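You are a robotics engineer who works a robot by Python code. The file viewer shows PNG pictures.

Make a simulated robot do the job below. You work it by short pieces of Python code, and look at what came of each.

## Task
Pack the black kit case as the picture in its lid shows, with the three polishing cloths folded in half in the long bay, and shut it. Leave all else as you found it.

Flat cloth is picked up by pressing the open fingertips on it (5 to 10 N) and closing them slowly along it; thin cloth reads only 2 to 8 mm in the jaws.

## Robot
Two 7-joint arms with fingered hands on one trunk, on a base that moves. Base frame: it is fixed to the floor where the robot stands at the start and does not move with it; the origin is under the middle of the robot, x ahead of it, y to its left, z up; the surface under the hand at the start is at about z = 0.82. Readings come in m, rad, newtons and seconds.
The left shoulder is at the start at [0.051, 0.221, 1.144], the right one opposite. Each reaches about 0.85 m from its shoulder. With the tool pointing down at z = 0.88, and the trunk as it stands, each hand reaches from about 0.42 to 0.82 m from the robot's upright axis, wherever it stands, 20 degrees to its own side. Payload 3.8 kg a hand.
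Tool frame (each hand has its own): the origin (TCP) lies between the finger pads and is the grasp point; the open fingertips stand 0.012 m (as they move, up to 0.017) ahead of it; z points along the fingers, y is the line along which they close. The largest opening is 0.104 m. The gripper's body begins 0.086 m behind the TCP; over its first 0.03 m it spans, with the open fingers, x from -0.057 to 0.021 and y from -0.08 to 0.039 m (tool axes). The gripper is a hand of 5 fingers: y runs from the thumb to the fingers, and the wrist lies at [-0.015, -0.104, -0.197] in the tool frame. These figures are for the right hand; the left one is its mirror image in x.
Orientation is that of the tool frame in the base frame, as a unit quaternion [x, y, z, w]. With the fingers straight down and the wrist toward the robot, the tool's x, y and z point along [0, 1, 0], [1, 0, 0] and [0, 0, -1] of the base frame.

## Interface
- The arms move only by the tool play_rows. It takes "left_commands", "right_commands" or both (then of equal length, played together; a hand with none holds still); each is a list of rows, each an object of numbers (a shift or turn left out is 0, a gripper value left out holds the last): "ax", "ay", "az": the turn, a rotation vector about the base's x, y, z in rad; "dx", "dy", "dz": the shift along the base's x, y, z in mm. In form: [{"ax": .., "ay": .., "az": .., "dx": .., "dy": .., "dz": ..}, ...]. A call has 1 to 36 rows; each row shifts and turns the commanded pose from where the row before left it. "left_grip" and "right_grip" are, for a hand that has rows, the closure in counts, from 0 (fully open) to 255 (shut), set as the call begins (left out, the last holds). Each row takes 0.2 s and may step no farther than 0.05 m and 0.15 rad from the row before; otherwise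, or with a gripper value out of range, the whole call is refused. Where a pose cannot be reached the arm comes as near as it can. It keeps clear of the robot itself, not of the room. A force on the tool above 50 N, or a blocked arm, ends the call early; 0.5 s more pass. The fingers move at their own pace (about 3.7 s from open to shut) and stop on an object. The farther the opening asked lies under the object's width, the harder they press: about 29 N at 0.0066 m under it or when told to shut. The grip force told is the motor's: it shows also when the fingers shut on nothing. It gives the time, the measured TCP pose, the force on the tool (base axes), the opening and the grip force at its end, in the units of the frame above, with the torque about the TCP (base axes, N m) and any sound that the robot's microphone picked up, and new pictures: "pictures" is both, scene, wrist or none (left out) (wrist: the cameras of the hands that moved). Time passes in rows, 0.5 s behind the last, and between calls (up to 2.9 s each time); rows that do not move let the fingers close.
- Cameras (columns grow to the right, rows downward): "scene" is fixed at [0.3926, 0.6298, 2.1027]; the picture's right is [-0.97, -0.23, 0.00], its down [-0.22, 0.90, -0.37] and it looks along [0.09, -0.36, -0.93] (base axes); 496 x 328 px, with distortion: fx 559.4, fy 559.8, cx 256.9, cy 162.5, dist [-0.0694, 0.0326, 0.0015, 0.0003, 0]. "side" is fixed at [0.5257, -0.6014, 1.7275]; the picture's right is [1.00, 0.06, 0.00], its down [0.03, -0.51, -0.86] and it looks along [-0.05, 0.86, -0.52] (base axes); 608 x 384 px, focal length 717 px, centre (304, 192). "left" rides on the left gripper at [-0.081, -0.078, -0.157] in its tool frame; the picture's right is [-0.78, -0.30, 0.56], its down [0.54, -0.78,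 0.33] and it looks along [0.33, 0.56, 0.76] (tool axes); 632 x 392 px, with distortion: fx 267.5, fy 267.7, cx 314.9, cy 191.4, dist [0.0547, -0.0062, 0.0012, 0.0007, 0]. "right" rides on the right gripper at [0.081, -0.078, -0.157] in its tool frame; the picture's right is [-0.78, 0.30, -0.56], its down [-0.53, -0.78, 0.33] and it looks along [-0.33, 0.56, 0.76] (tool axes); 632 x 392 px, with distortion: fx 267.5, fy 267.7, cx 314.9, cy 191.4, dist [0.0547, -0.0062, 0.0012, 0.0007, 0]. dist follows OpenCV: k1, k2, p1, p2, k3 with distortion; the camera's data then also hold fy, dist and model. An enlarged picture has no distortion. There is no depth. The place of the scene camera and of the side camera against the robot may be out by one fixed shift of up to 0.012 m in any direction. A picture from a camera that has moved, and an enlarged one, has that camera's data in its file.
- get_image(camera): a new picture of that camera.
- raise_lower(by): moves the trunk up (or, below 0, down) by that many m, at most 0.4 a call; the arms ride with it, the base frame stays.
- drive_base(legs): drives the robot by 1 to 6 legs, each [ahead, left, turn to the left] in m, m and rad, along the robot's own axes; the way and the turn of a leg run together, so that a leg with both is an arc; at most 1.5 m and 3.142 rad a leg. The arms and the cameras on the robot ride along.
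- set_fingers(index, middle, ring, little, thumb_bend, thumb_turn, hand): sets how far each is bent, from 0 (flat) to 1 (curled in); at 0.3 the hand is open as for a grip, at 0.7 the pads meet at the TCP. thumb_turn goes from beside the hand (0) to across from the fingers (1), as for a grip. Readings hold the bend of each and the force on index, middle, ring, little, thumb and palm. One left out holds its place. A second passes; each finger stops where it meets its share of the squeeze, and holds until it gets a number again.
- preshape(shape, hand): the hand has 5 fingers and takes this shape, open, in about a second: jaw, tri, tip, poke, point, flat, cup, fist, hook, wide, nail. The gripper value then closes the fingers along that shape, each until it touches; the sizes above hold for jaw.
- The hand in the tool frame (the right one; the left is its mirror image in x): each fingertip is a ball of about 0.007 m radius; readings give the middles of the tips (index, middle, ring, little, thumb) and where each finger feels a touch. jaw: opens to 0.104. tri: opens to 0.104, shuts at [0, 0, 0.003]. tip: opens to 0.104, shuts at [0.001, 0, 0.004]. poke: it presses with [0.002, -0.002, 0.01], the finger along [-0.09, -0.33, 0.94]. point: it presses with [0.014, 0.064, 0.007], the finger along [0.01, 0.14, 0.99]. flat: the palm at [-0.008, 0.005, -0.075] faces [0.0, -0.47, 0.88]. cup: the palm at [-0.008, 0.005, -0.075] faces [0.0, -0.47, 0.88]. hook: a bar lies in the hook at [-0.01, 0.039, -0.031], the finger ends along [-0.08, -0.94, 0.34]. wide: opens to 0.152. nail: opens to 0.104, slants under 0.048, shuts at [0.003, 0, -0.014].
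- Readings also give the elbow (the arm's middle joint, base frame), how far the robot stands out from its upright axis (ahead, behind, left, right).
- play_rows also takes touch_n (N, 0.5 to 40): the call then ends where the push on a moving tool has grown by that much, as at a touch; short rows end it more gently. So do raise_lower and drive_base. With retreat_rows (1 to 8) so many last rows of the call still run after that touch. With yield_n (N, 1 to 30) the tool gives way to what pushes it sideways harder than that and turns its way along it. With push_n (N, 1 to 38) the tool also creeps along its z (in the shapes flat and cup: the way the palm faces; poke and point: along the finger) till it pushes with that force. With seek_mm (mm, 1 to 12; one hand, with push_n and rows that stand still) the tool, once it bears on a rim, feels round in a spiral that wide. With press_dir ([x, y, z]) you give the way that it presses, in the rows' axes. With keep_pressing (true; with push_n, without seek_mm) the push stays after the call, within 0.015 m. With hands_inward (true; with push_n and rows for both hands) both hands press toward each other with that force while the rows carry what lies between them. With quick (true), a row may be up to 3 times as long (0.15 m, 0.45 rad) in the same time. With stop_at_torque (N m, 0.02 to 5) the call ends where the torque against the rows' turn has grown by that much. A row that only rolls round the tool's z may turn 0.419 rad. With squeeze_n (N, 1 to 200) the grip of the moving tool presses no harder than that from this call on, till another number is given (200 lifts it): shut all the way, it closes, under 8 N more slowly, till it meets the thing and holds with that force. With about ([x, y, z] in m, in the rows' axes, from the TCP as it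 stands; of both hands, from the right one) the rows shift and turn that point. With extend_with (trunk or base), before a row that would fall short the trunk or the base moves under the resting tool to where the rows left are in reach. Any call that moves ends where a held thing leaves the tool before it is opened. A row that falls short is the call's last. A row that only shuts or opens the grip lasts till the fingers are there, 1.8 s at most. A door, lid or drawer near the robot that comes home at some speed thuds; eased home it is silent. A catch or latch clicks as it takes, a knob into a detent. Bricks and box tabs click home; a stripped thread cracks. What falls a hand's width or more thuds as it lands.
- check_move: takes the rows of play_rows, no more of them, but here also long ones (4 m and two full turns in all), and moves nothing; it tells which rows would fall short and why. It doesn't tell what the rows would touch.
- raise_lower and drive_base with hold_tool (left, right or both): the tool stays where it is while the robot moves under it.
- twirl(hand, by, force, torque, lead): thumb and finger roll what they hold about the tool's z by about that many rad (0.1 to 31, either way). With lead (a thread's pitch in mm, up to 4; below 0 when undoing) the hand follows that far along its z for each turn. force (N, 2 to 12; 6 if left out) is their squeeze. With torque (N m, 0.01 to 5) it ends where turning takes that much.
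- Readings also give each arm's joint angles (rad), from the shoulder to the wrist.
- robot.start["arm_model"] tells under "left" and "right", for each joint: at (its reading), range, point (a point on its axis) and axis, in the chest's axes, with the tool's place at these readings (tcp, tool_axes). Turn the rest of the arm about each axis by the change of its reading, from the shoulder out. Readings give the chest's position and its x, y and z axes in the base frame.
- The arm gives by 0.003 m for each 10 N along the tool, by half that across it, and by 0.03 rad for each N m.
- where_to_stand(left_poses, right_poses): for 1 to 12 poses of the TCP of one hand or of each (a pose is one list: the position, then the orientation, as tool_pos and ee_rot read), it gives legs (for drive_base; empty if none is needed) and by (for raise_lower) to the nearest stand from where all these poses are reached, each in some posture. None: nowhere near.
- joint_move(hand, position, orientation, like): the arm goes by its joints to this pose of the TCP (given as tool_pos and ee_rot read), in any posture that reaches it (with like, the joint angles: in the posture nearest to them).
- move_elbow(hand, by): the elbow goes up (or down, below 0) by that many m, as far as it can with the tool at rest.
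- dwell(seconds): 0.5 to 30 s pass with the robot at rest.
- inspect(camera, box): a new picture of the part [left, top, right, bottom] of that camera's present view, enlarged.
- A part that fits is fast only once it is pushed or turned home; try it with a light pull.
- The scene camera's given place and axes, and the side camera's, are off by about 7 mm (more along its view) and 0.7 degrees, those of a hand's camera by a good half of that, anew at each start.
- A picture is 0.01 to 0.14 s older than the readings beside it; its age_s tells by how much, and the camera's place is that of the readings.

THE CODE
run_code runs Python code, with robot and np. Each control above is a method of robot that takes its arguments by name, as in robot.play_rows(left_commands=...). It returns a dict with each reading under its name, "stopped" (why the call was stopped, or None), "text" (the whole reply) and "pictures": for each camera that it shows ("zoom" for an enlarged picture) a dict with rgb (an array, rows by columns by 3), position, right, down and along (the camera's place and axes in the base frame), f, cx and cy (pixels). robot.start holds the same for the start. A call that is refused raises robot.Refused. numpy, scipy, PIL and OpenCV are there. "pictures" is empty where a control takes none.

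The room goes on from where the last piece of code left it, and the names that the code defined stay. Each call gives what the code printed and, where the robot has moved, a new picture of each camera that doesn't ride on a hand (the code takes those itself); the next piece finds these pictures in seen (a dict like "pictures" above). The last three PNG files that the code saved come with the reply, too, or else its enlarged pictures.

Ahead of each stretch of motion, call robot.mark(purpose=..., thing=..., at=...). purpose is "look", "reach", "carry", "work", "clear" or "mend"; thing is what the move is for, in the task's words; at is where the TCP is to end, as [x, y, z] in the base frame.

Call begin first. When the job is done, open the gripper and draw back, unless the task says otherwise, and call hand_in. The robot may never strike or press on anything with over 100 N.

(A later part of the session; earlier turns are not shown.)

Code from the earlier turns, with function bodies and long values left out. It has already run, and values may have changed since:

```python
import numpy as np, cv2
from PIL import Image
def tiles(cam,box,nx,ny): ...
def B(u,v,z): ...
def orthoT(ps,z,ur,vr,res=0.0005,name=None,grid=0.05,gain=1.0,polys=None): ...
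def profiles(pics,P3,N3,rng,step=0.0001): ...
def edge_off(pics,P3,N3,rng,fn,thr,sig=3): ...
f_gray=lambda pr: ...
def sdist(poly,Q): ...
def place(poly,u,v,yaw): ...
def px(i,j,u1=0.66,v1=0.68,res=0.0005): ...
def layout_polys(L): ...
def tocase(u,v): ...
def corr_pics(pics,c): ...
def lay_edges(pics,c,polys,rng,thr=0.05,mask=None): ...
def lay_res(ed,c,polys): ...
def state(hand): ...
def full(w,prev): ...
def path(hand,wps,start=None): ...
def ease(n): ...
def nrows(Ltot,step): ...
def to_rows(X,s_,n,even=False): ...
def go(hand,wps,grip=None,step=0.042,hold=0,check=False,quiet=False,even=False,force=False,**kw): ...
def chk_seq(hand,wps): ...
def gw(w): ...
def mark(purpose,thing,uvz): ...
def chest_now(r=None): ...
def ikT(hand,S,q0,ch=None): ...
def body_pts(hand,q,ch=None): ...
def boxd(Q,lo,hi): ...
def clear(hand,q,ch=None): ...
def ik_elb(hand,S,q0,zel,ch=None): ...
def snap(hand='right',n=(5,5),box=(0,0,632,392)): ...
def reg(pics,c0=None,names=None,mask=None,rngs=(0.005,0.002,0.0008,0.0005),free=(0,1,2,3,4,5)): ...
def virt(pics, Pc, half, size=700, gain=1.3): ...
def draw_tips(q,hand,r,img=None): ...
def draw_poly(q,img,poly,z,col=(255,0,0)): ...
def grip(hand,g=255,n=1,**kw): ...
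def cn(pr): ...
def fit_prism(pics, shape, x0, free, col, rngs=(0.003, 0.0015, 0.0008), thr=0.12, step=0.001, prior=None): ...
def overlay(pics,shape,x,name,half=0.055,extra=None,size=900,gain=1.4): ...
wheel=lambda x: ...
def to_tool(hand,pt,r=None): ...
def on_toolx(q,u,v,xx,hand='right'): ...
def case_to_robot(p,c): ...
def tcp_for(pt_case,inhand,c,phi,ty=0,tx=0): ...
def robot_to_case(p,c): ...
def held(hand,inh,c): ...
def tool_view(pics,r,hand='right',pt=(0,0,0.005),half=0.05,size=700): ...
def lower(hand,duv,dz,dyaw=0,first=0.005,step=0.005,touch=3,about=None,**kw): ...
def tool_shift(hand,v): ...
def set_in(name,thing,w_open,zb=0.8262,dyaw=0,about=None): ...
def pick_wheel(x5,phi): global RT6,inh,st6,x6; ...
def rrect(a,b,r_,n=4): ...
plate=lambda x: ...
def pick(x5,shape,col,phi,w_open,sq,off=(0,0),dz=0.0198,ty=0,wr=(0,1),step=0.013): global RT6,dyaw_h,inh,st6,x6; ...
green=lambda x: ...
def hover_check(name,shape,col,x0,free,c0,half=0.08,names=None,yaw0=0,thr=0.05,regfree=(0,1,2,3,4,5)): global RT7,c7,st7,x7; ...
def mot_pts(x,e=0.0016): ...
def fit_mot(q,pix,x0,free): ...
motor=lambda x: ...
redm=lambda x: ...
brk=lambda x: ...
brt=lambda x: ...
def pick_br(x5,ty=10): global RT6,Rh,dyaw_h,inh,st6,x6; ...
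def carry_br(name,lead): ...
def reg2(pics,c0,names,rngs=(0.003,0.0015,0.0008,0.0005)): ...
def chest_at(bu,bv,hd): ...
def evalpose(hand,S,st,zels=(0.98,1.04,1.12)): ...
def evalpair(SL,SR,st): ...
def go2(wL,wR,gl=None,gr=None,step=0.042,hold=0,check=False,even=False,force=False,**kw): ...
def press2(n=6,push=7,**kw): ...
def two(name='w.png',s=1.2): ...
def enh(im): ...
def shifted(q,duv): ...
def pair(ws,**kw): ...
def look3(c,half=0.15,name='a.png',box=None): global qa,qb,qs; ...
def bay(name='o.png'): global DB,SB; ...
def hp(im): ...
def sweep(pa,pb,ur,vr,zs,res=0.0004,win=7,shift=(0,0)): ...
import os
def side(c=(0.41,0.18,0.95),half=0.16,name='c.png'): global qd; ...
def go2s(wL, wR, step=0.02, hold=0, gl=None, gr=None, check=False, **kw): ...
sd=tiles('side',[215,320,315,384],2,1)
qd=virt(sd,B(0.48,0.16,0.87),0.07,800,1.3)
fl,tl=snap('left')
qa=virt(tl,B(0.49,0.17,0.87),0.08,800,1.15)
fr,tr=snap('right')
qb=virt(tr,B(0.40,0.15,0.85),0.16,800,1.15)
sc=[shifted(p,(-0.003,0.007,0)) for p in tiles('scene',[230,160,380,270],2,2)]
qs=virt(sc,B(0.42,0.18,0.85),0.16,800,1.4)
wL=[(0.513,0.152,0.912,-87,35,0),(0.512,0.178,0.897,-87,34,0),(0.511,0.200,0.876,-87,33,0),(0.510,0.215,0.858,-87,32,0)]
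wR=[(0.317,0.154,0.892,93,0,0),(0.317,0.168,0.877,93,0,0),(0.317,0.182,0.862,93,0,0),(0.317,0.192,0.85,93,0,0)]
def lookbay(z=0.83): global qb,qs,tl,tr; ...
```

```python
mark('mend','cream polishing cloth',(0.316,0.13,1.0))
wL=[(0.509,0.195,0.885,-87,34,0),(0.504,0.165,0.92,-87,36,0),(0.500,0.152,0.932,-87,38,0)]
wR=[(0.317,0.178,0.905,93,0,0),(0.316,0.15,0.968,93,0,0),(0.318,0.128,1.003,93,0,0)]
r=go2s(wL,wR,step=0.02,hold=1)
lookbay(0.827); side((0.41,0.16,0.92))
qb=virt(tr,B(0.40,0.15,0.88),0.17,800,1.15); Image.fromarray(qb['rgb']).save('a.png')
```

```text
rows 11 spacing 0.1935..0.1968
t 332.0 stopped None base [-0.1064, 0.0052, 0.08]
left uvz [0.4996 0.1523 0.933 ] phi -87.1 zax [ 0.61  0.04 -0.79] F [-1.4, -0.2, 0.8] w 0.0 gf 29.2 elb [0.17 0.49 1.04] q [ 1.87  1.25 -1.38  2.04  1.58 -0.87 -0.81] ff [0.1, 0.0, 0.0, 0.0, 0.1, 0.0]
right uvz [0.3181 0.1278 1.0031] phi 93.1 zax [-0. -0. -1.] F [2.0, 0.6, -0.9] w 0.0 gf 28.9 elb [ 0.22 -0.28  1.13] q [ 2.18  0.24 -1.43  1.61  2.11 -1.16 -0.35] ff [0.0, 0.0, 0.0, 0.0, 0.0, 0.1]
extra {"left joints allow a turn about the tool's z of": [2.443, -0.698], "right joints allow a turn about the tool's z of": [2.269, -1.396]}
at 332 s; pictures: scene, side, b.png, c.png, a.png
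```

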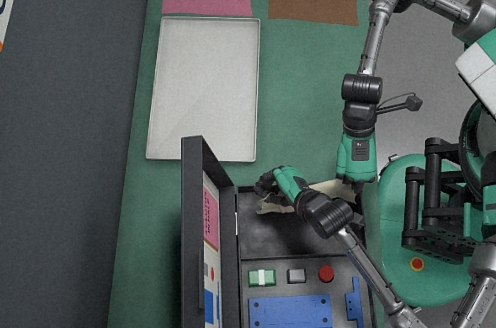

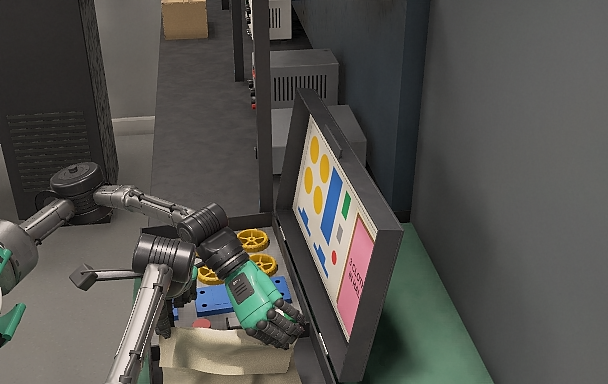

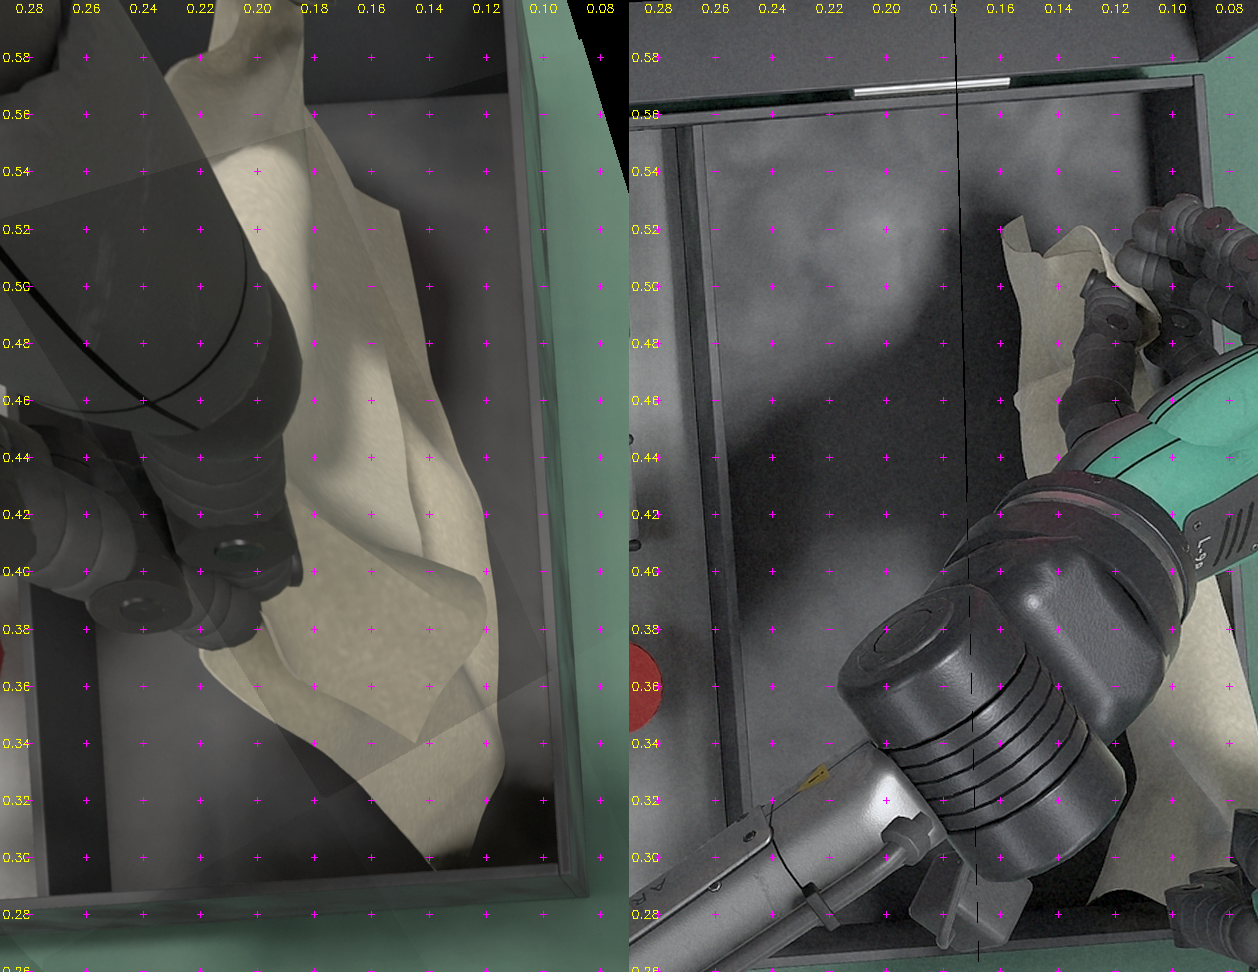

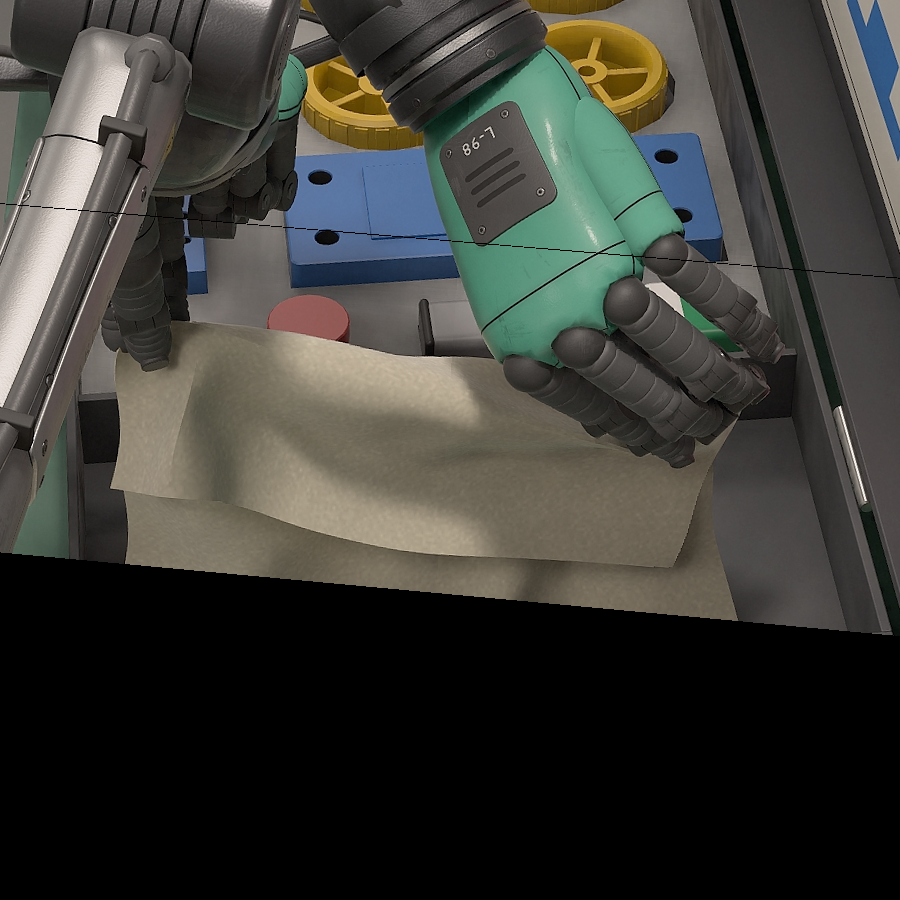

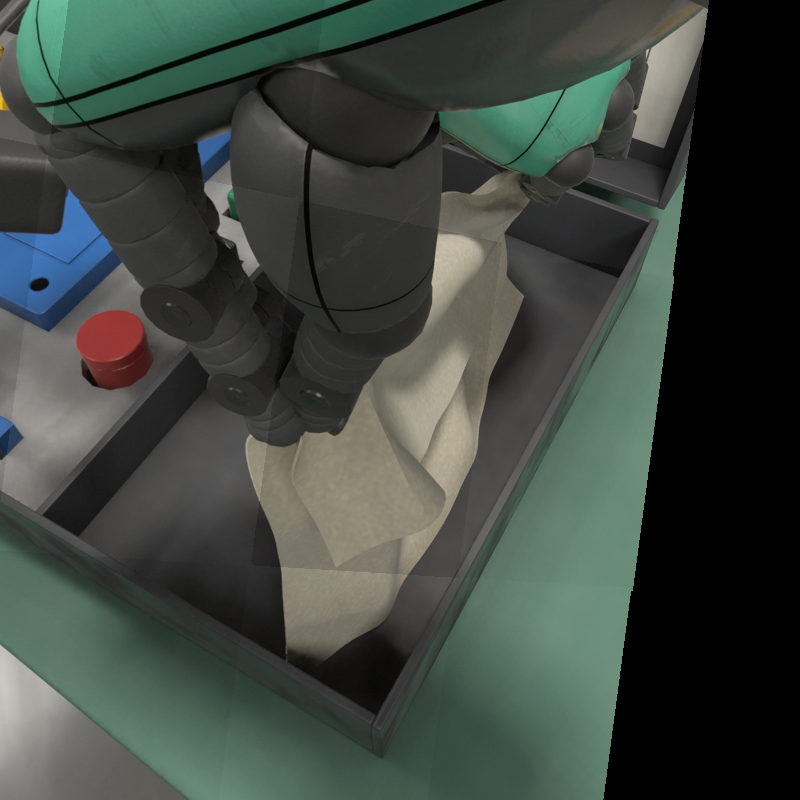

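```python
mark('mend','cream polishing cloth',(0.325,0.232,0.908))
wL=[(0.503,0.155,0.930,-87,38,0),(0.509,0.162,0.928,-87,38,0),(0.510,0.170,0.926,-90,36,0)]
wR=[(0.320,0.150,0.990,93,0,0),(0.321,0.184,0.958,88,0,0),(0.327,0.234,0.907,82,0,0)]
r=go2s(wL,wR,step=0.016,hold=1)
lookbay(0.827); side((0.41,0.18,0.90))
qb=virt(tr,B(0.40,0.18,0.86),0.17,800,1.15); Image.fromarray(qb['rgb']).save('a.png')
```

```text
rows 12 spacing 0.1912..0.1961
t 335.1 stopped None base [-0.1064, 0.0051, 0.08]
left uvz [0.5102 0.1695 0.9251] phi -89.9 zax [ 0.59 -0.   -0.81] F [0.1, 0.1, -0.1] w 0.0 gf 28.9 elb [0.16 0.49 1.04] q [ 1.83  1.26 -1.37  1.95  1.72 -0.87 -1.  ] ff [0.0, 0.0, 0.0, 0.0, 0.0, 0.0]
right uvz [0.3265 0.2345 0.9065] phi 81.9 zax [-0. -0. -1.] F [0.7, 0.0, 0.6] w 0.0 gf 28.9 elb [ 0.24 -0.19  1.11] q [ 2.13 -0.07 -1.62  1.47  1.88 -0.89 -0.05] ff [0.0, 0.2, 0.0, 0.1, 0.0, 0.0]
extra {"left joints allow a turn about the tool's z of": [2.618, -0.524], "right joints allow a turn about the tool's z of": [1.222, -0.698]}
at 335 s; pictures: scene, side, b.png, c.png, a.png
```

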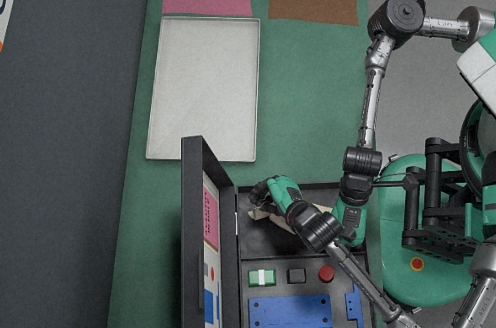

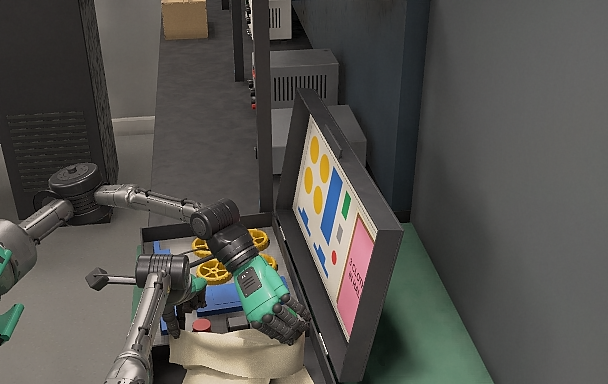

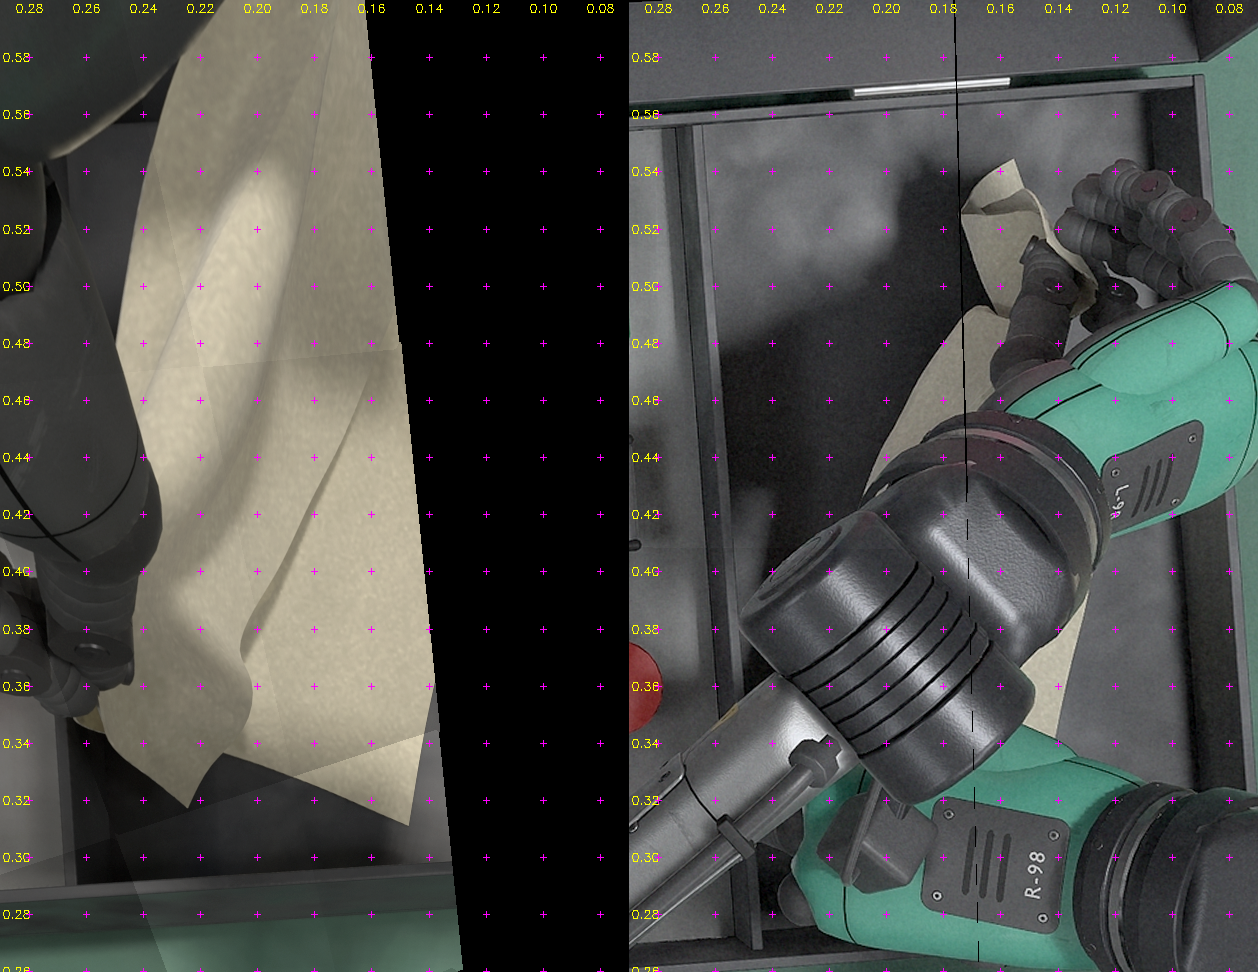

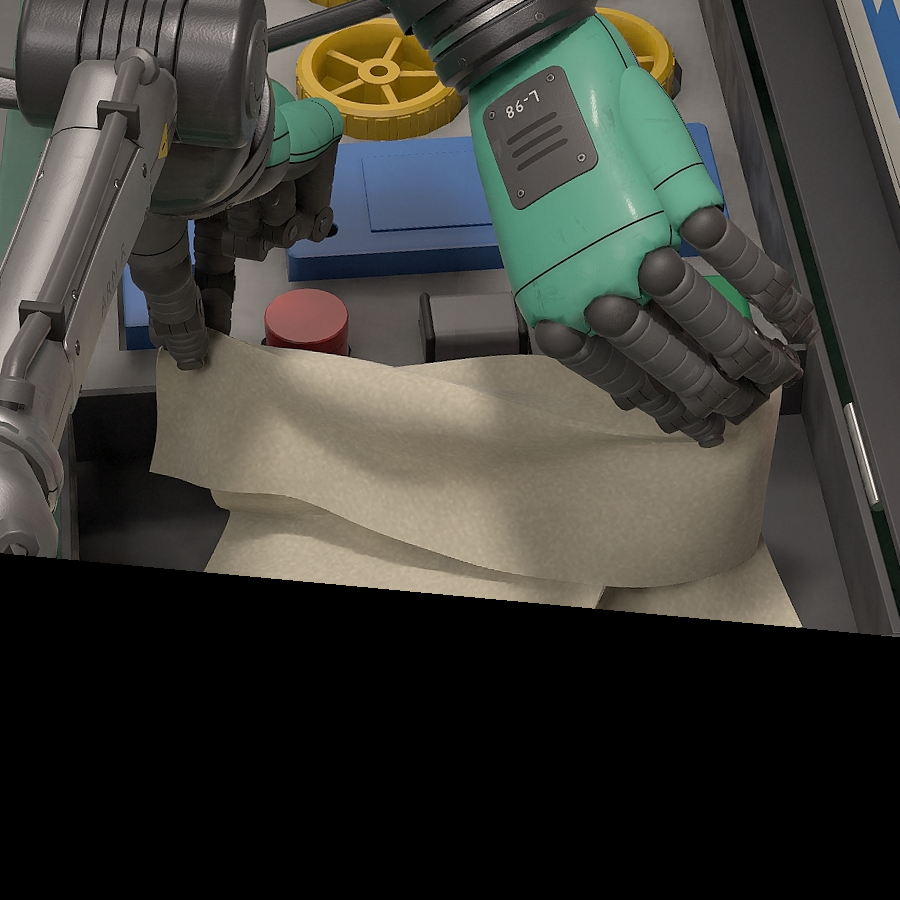

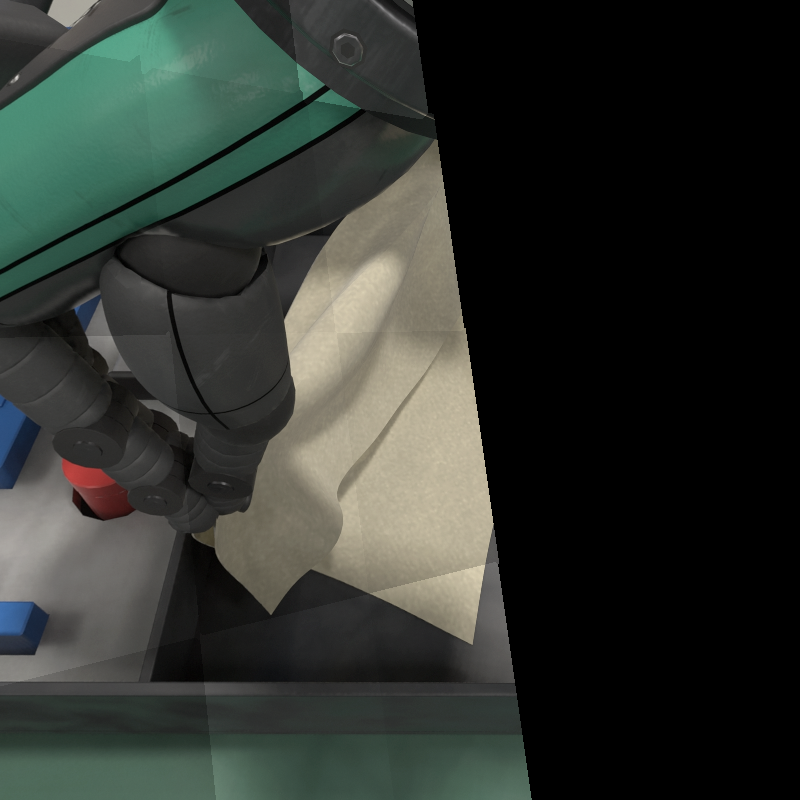

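```python
wL=[(0.487,0.180,0.920,-90,36,0)]
wR=[(0.301,0.240,0.907,82,0,0)]
r=go2s(wL,wR,step=0.010,hold=1)
lookbay(0.827); side((0.41,0.18,0.90))
```

```text
rows 5 spacing 0.1957..0.1959
t 336.4 stopped None base [-0.1064, 0.0051, 0.08]
left uvz [0.4875 0.1803 0.9199] phi -89.9 zax [ 0.59  0.   -0.81] F [-0.2, 0.2, 0.1] w 0.0 gf 29.3 elb [0.14 0.5  1.04] q [ 1.81  1.35 -1.36  2.04  1.72 -0.86 -0.99] ff [0.0, 0.0, 0.0, 0.0, 0.0, 0.0]
right uvz [0.3007 0.2397 0.907 ] phi 82.0 zax [-0.  0. -1.] F [0.7, -0.2, 0.6] w 0.0 gf 28.8 elb [ 0.24 -0.19  1.12] q [ 2.15 -0.06 -1.62  1.55  1.84 -0.86  0.05] ff [0.0, 0.1, 0.0, 0.0, 0.0, 0.0]
extra {"left joints allow a turn about the tool's z of": [2.618, -0.524], "right joints allow a turn about the tool's z of": [1.047, -0.873]}
at 337 s; pictures: scene, side, b.png, c.png
```

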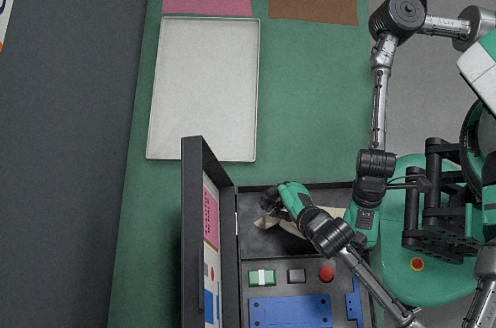

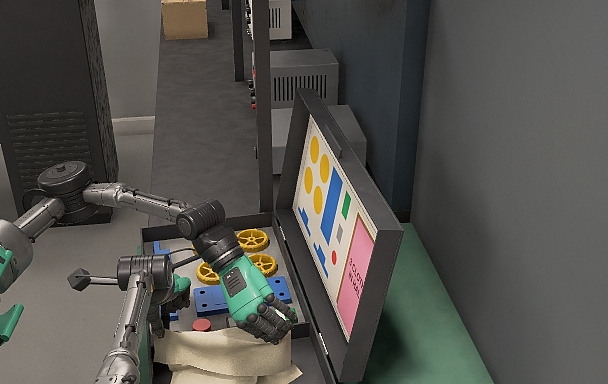

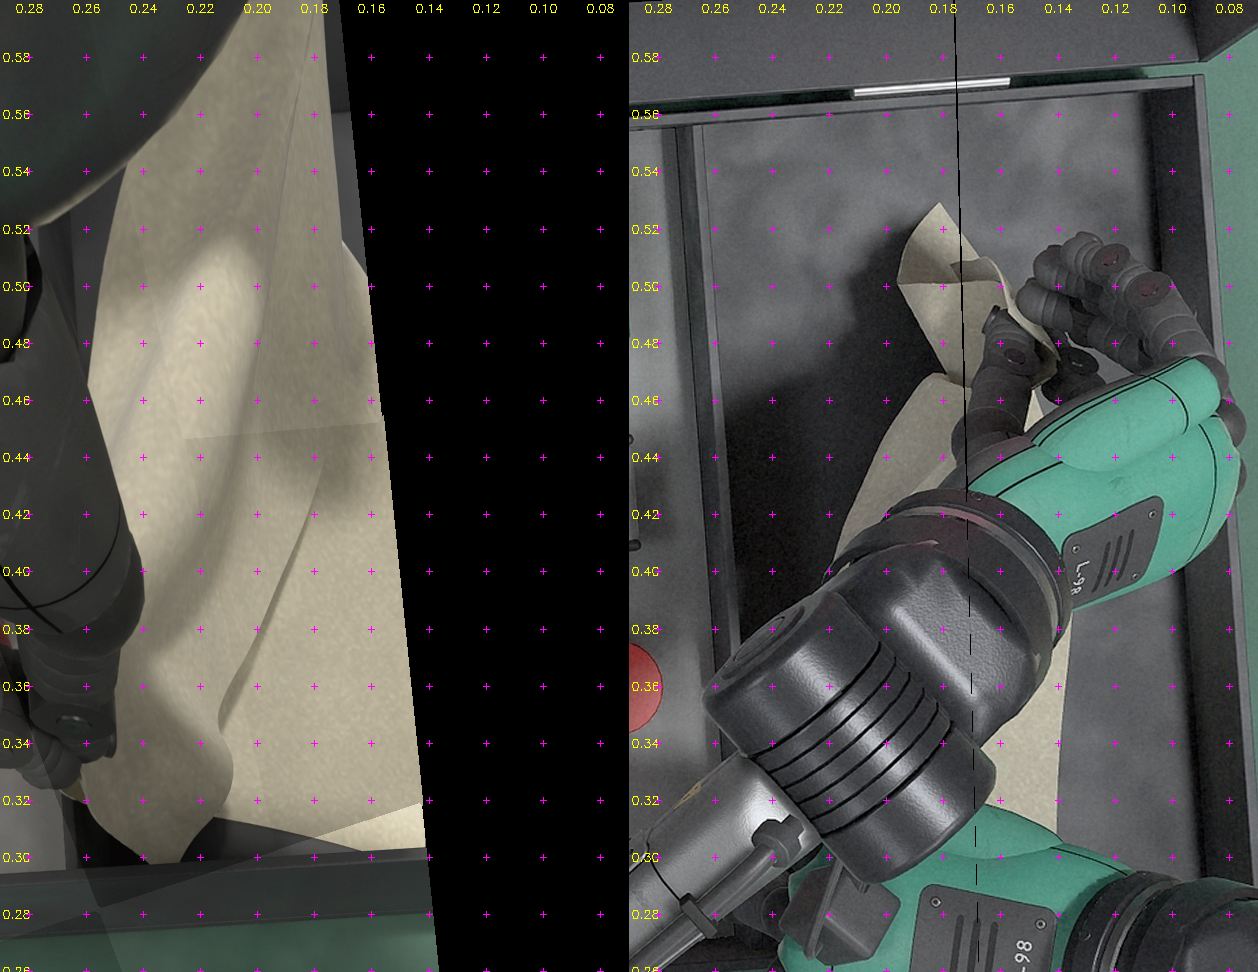

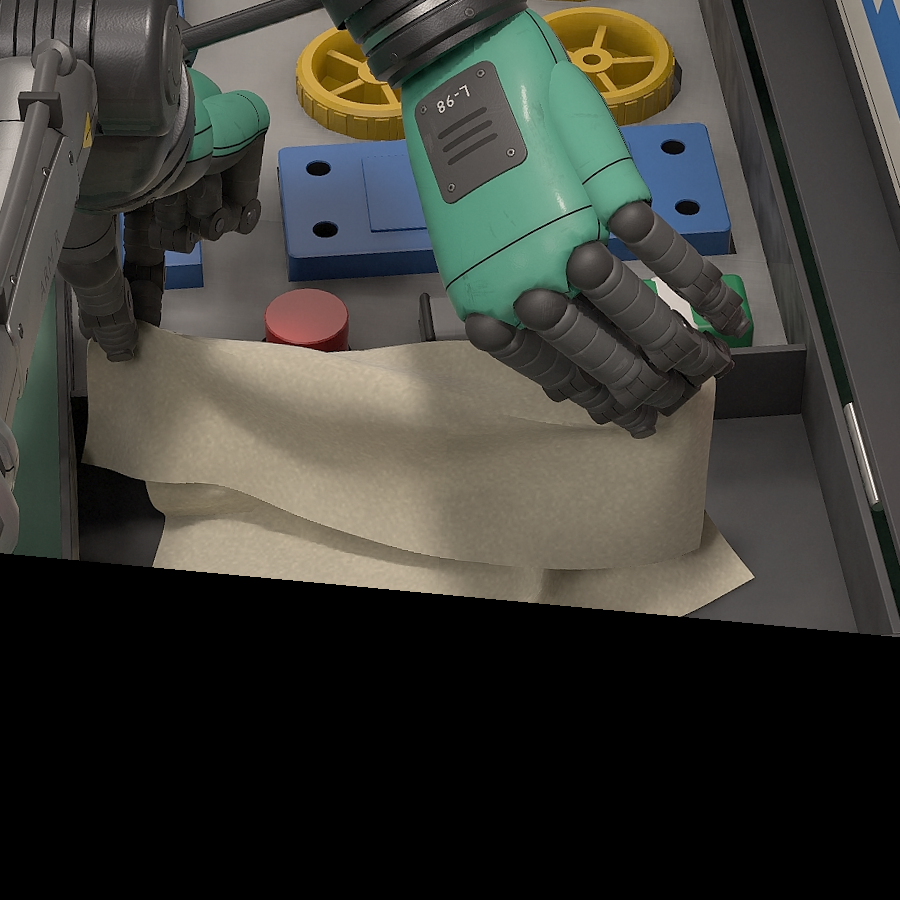

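```python
wL=[(0.503,0.180,0.906,-89,36,0),(0.511,0.198,0.883,-87,34,0),(0.513,0.220,0.862,-87,32,0)]
wR=[(0.317,0.245,0.907,85,0,0),(0.324,0.254,0.904,88,0,0),(0.324,0.256,0.898,90,0,0)]
r=go2s(wL,wR,step=0.012,hold=1)
lookbay(0.827); side((0.41,0.18,0.90)); two('w.png')
```

```text
rows 10 spacing 0.1957..0.1974
t 338.8 stopped None base [-0.1064, 0.0052, 0.08]
left uvz [0.513  0.2201 0.8622] phi -87.2 zax [ 0.53  0.03 -0.85] F [-0.7, 0.4, 0.4] w 0.0 gf 29.4 elb [0.14 0.5  1.02] q [ 1.7   1.34 -1.38  1.89  1.79 -0.82 -1.13] ff [0.0, 0.0, 0.0, 0.0, 0.1, 0.0]
right uvz [0.3245 0.2562 0.8985] phi 89.8 zax [ 0. -0. -1.] F [1.0, -0.1, 0.1] w 0.0 gf 28.5 elb [ 0.24 -0.16  1.09] q [ 2.05 -0.16 -1.57  1.34  1.9  -0.95 -0.25] ff [0.0, 0.1, 0.0, 0.1, 0.0, 0.0]
extra {"left joints allow a turn about the tool's z of": [2.618, -0.175], "right joints allow a turn about the tool's z of": [1.047, -0.698]}
at 339 s; pictures: scene, side, b.png, c.png, w.png
```

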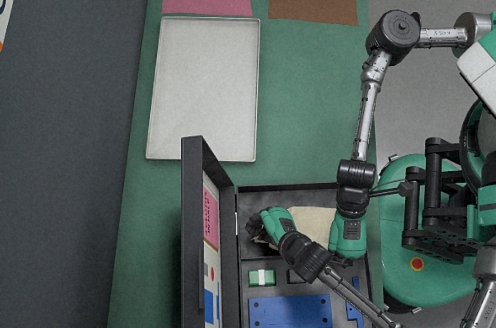

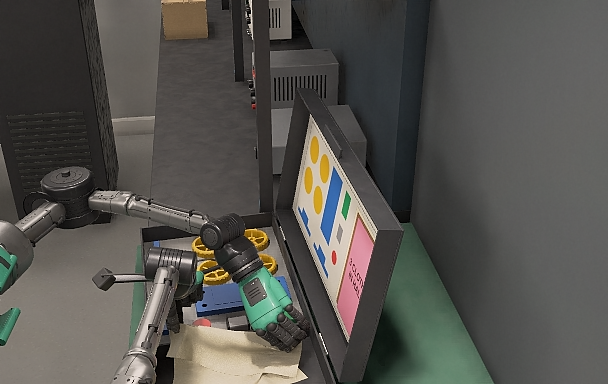

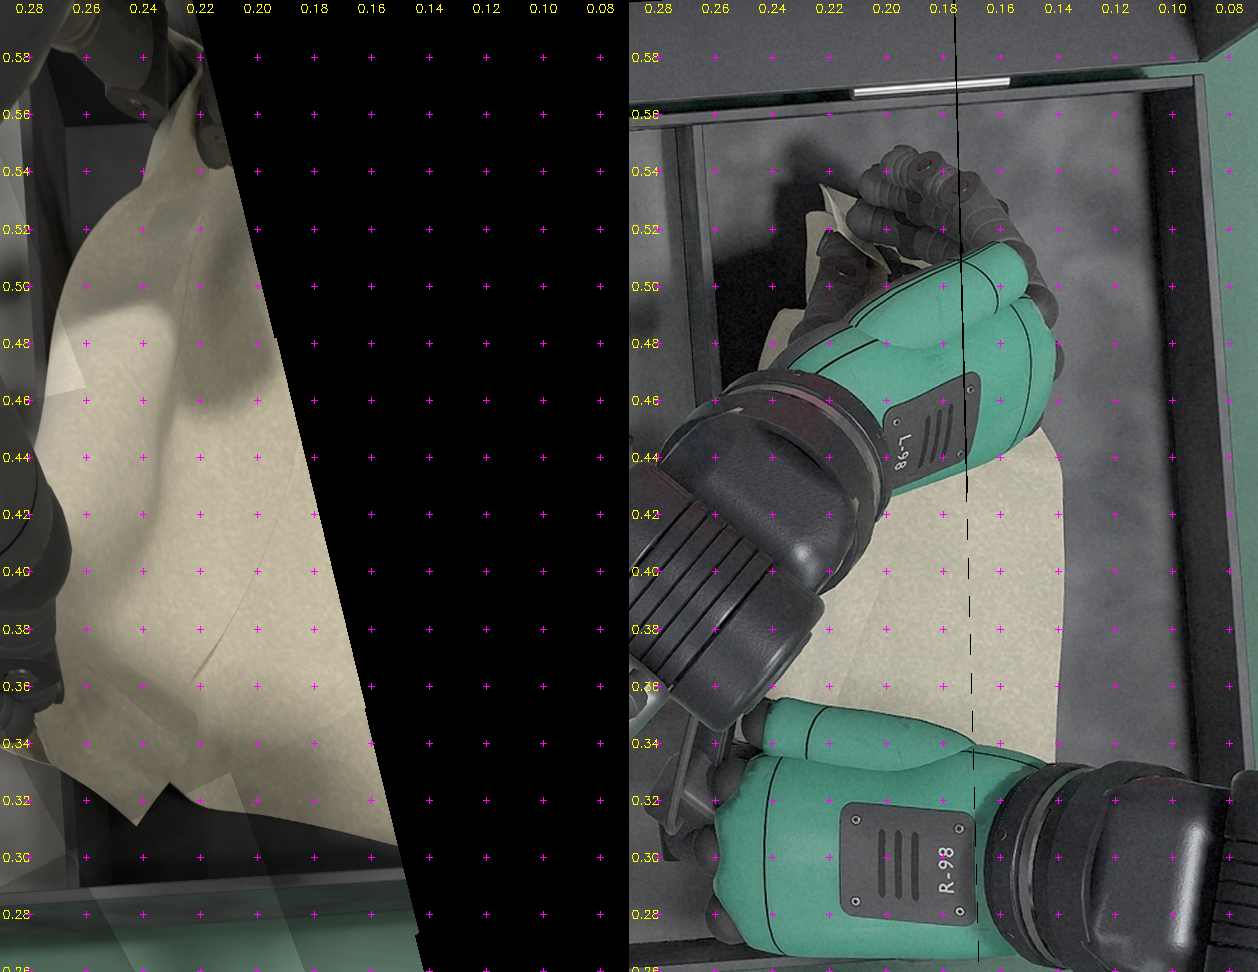

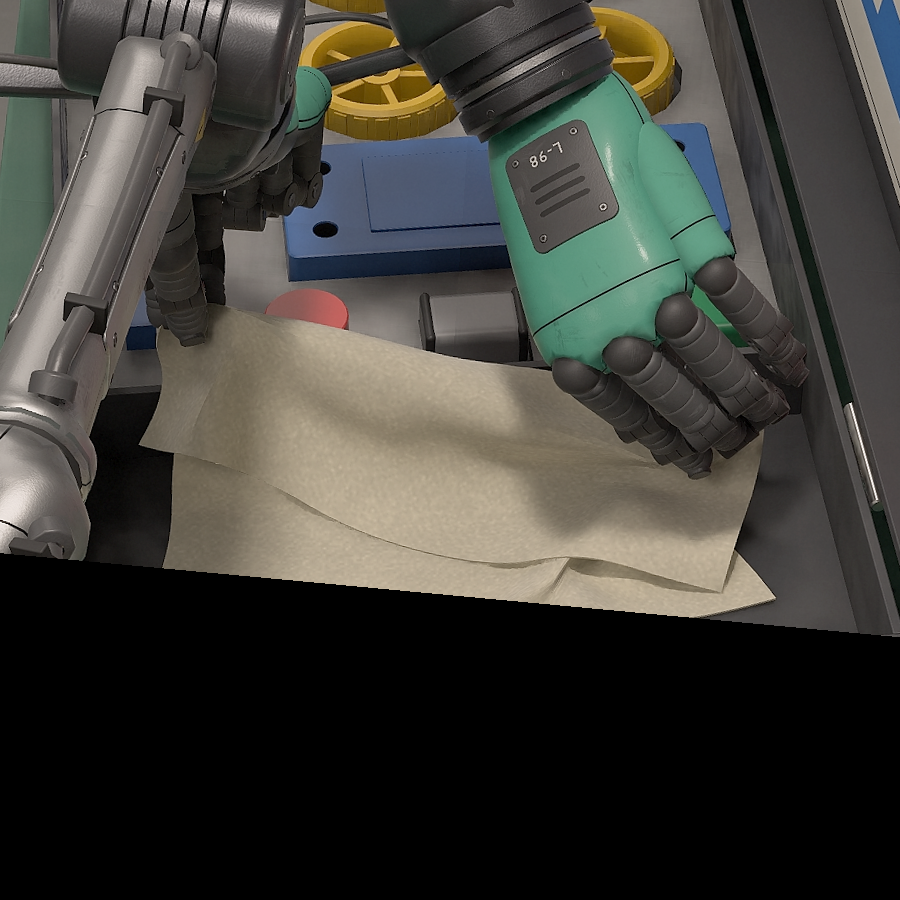

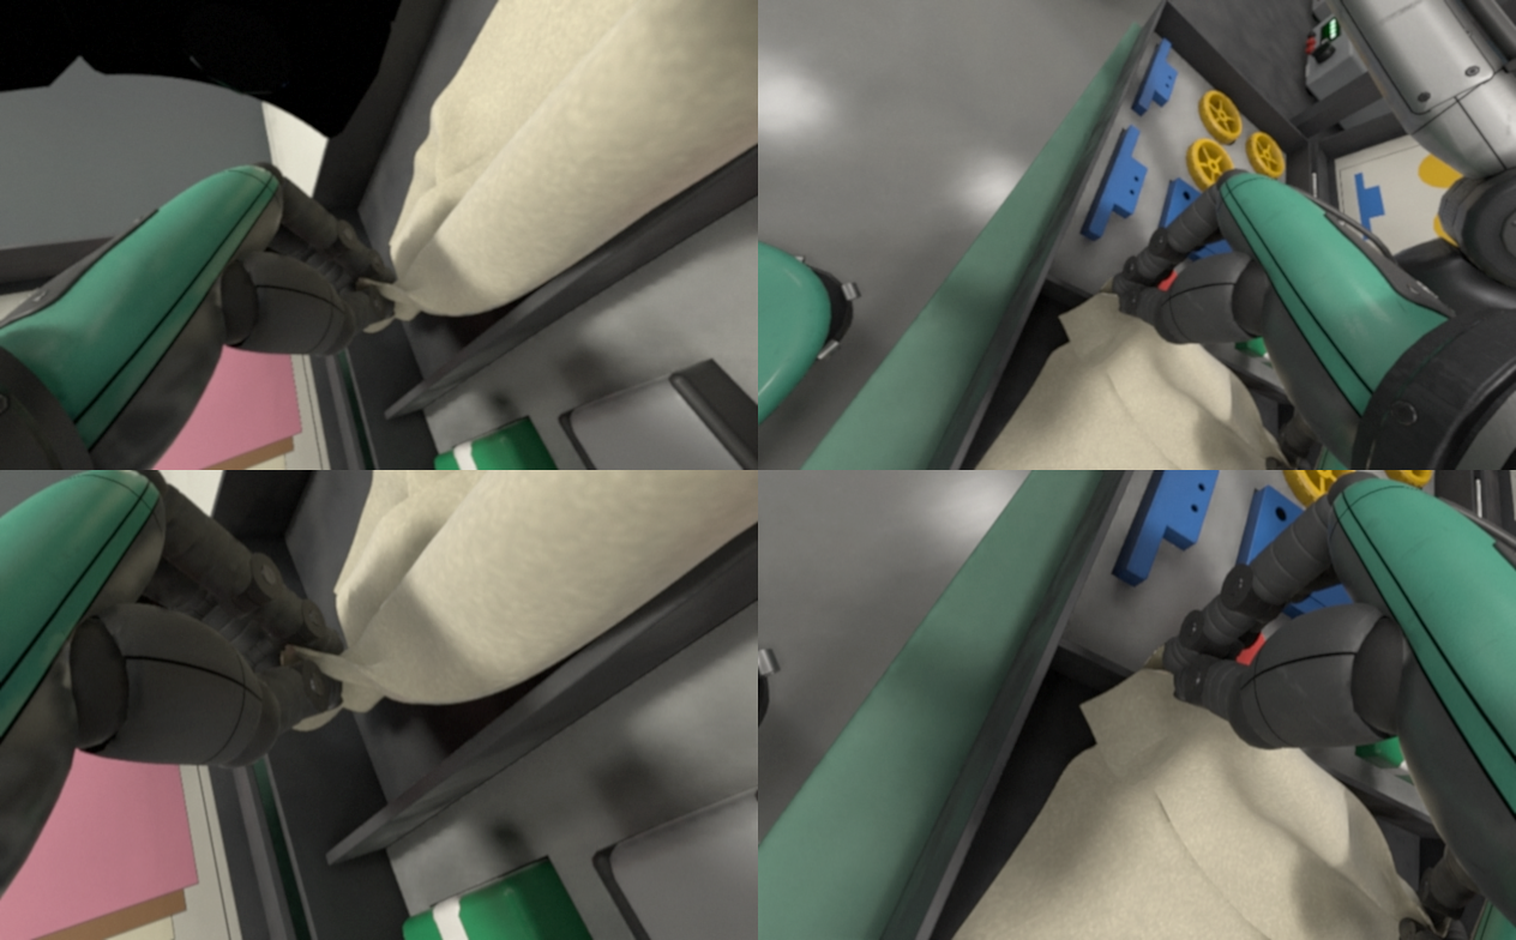

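```python
mark('mend','cream polishing cloth',(0.305,0.168,0.886))
wL=[(0.508,0.203,0.886,-87,34,0),(0.499,0.170,0.913,-87,36,0),(0.498,0.155,0.921,-87,36,0)]
wR=[(0.316,0.232,0.896,91,0,0),(0.306,0.195,0.892,93,0,0),(0.305,0.168,0.886,93,0,0)]
r=go2s(wL,wR,step=0.014,hold=1)
lookbay(0.828); side((0.41,0.18,0.90)); two('w.png')
```

```text
rows 10 spacing 0.1944..0.1966
t 341.2 stopped None base [-0.1064, 0.0052, 0.08]
left uvz [0.4978 0.1545 0.9208] phi -86.9 zax [ 0.58  0.03 -0.81] F [0.1, 0.5, 0.0] w 0.0 gf 28.8 elb [0.17 0.49 1.04] q [ 1.84  1.26 -1.39  2.02  1.6  -0.86 -0.82] ff [0.1, 0.0, 0.0, 0.1, 0.0, 0.0]
right uvz [0.3049 0.1679 0.8856] phi 92.9 zax [ 0.    0.01 -1.  ] F [0.8, -0.1, 0.2] w 0.0 gf 28.9 elb [ 0.24 -0.26  1.08] q [ 2.02  0.16 -1.58  1.7   1.89 -0.93 -0.27] ff [0.0, 0.0, 0.0, 0.1, 0.0, 0.1]
extra {"left joints allow a turn about the tool's z of": [2.793, -0.873], "right joints allow a turn about the tool's z of": [1.92, -1.047]}
at 341 s; pictures: scene, side, b.png, c.png, w.png
```

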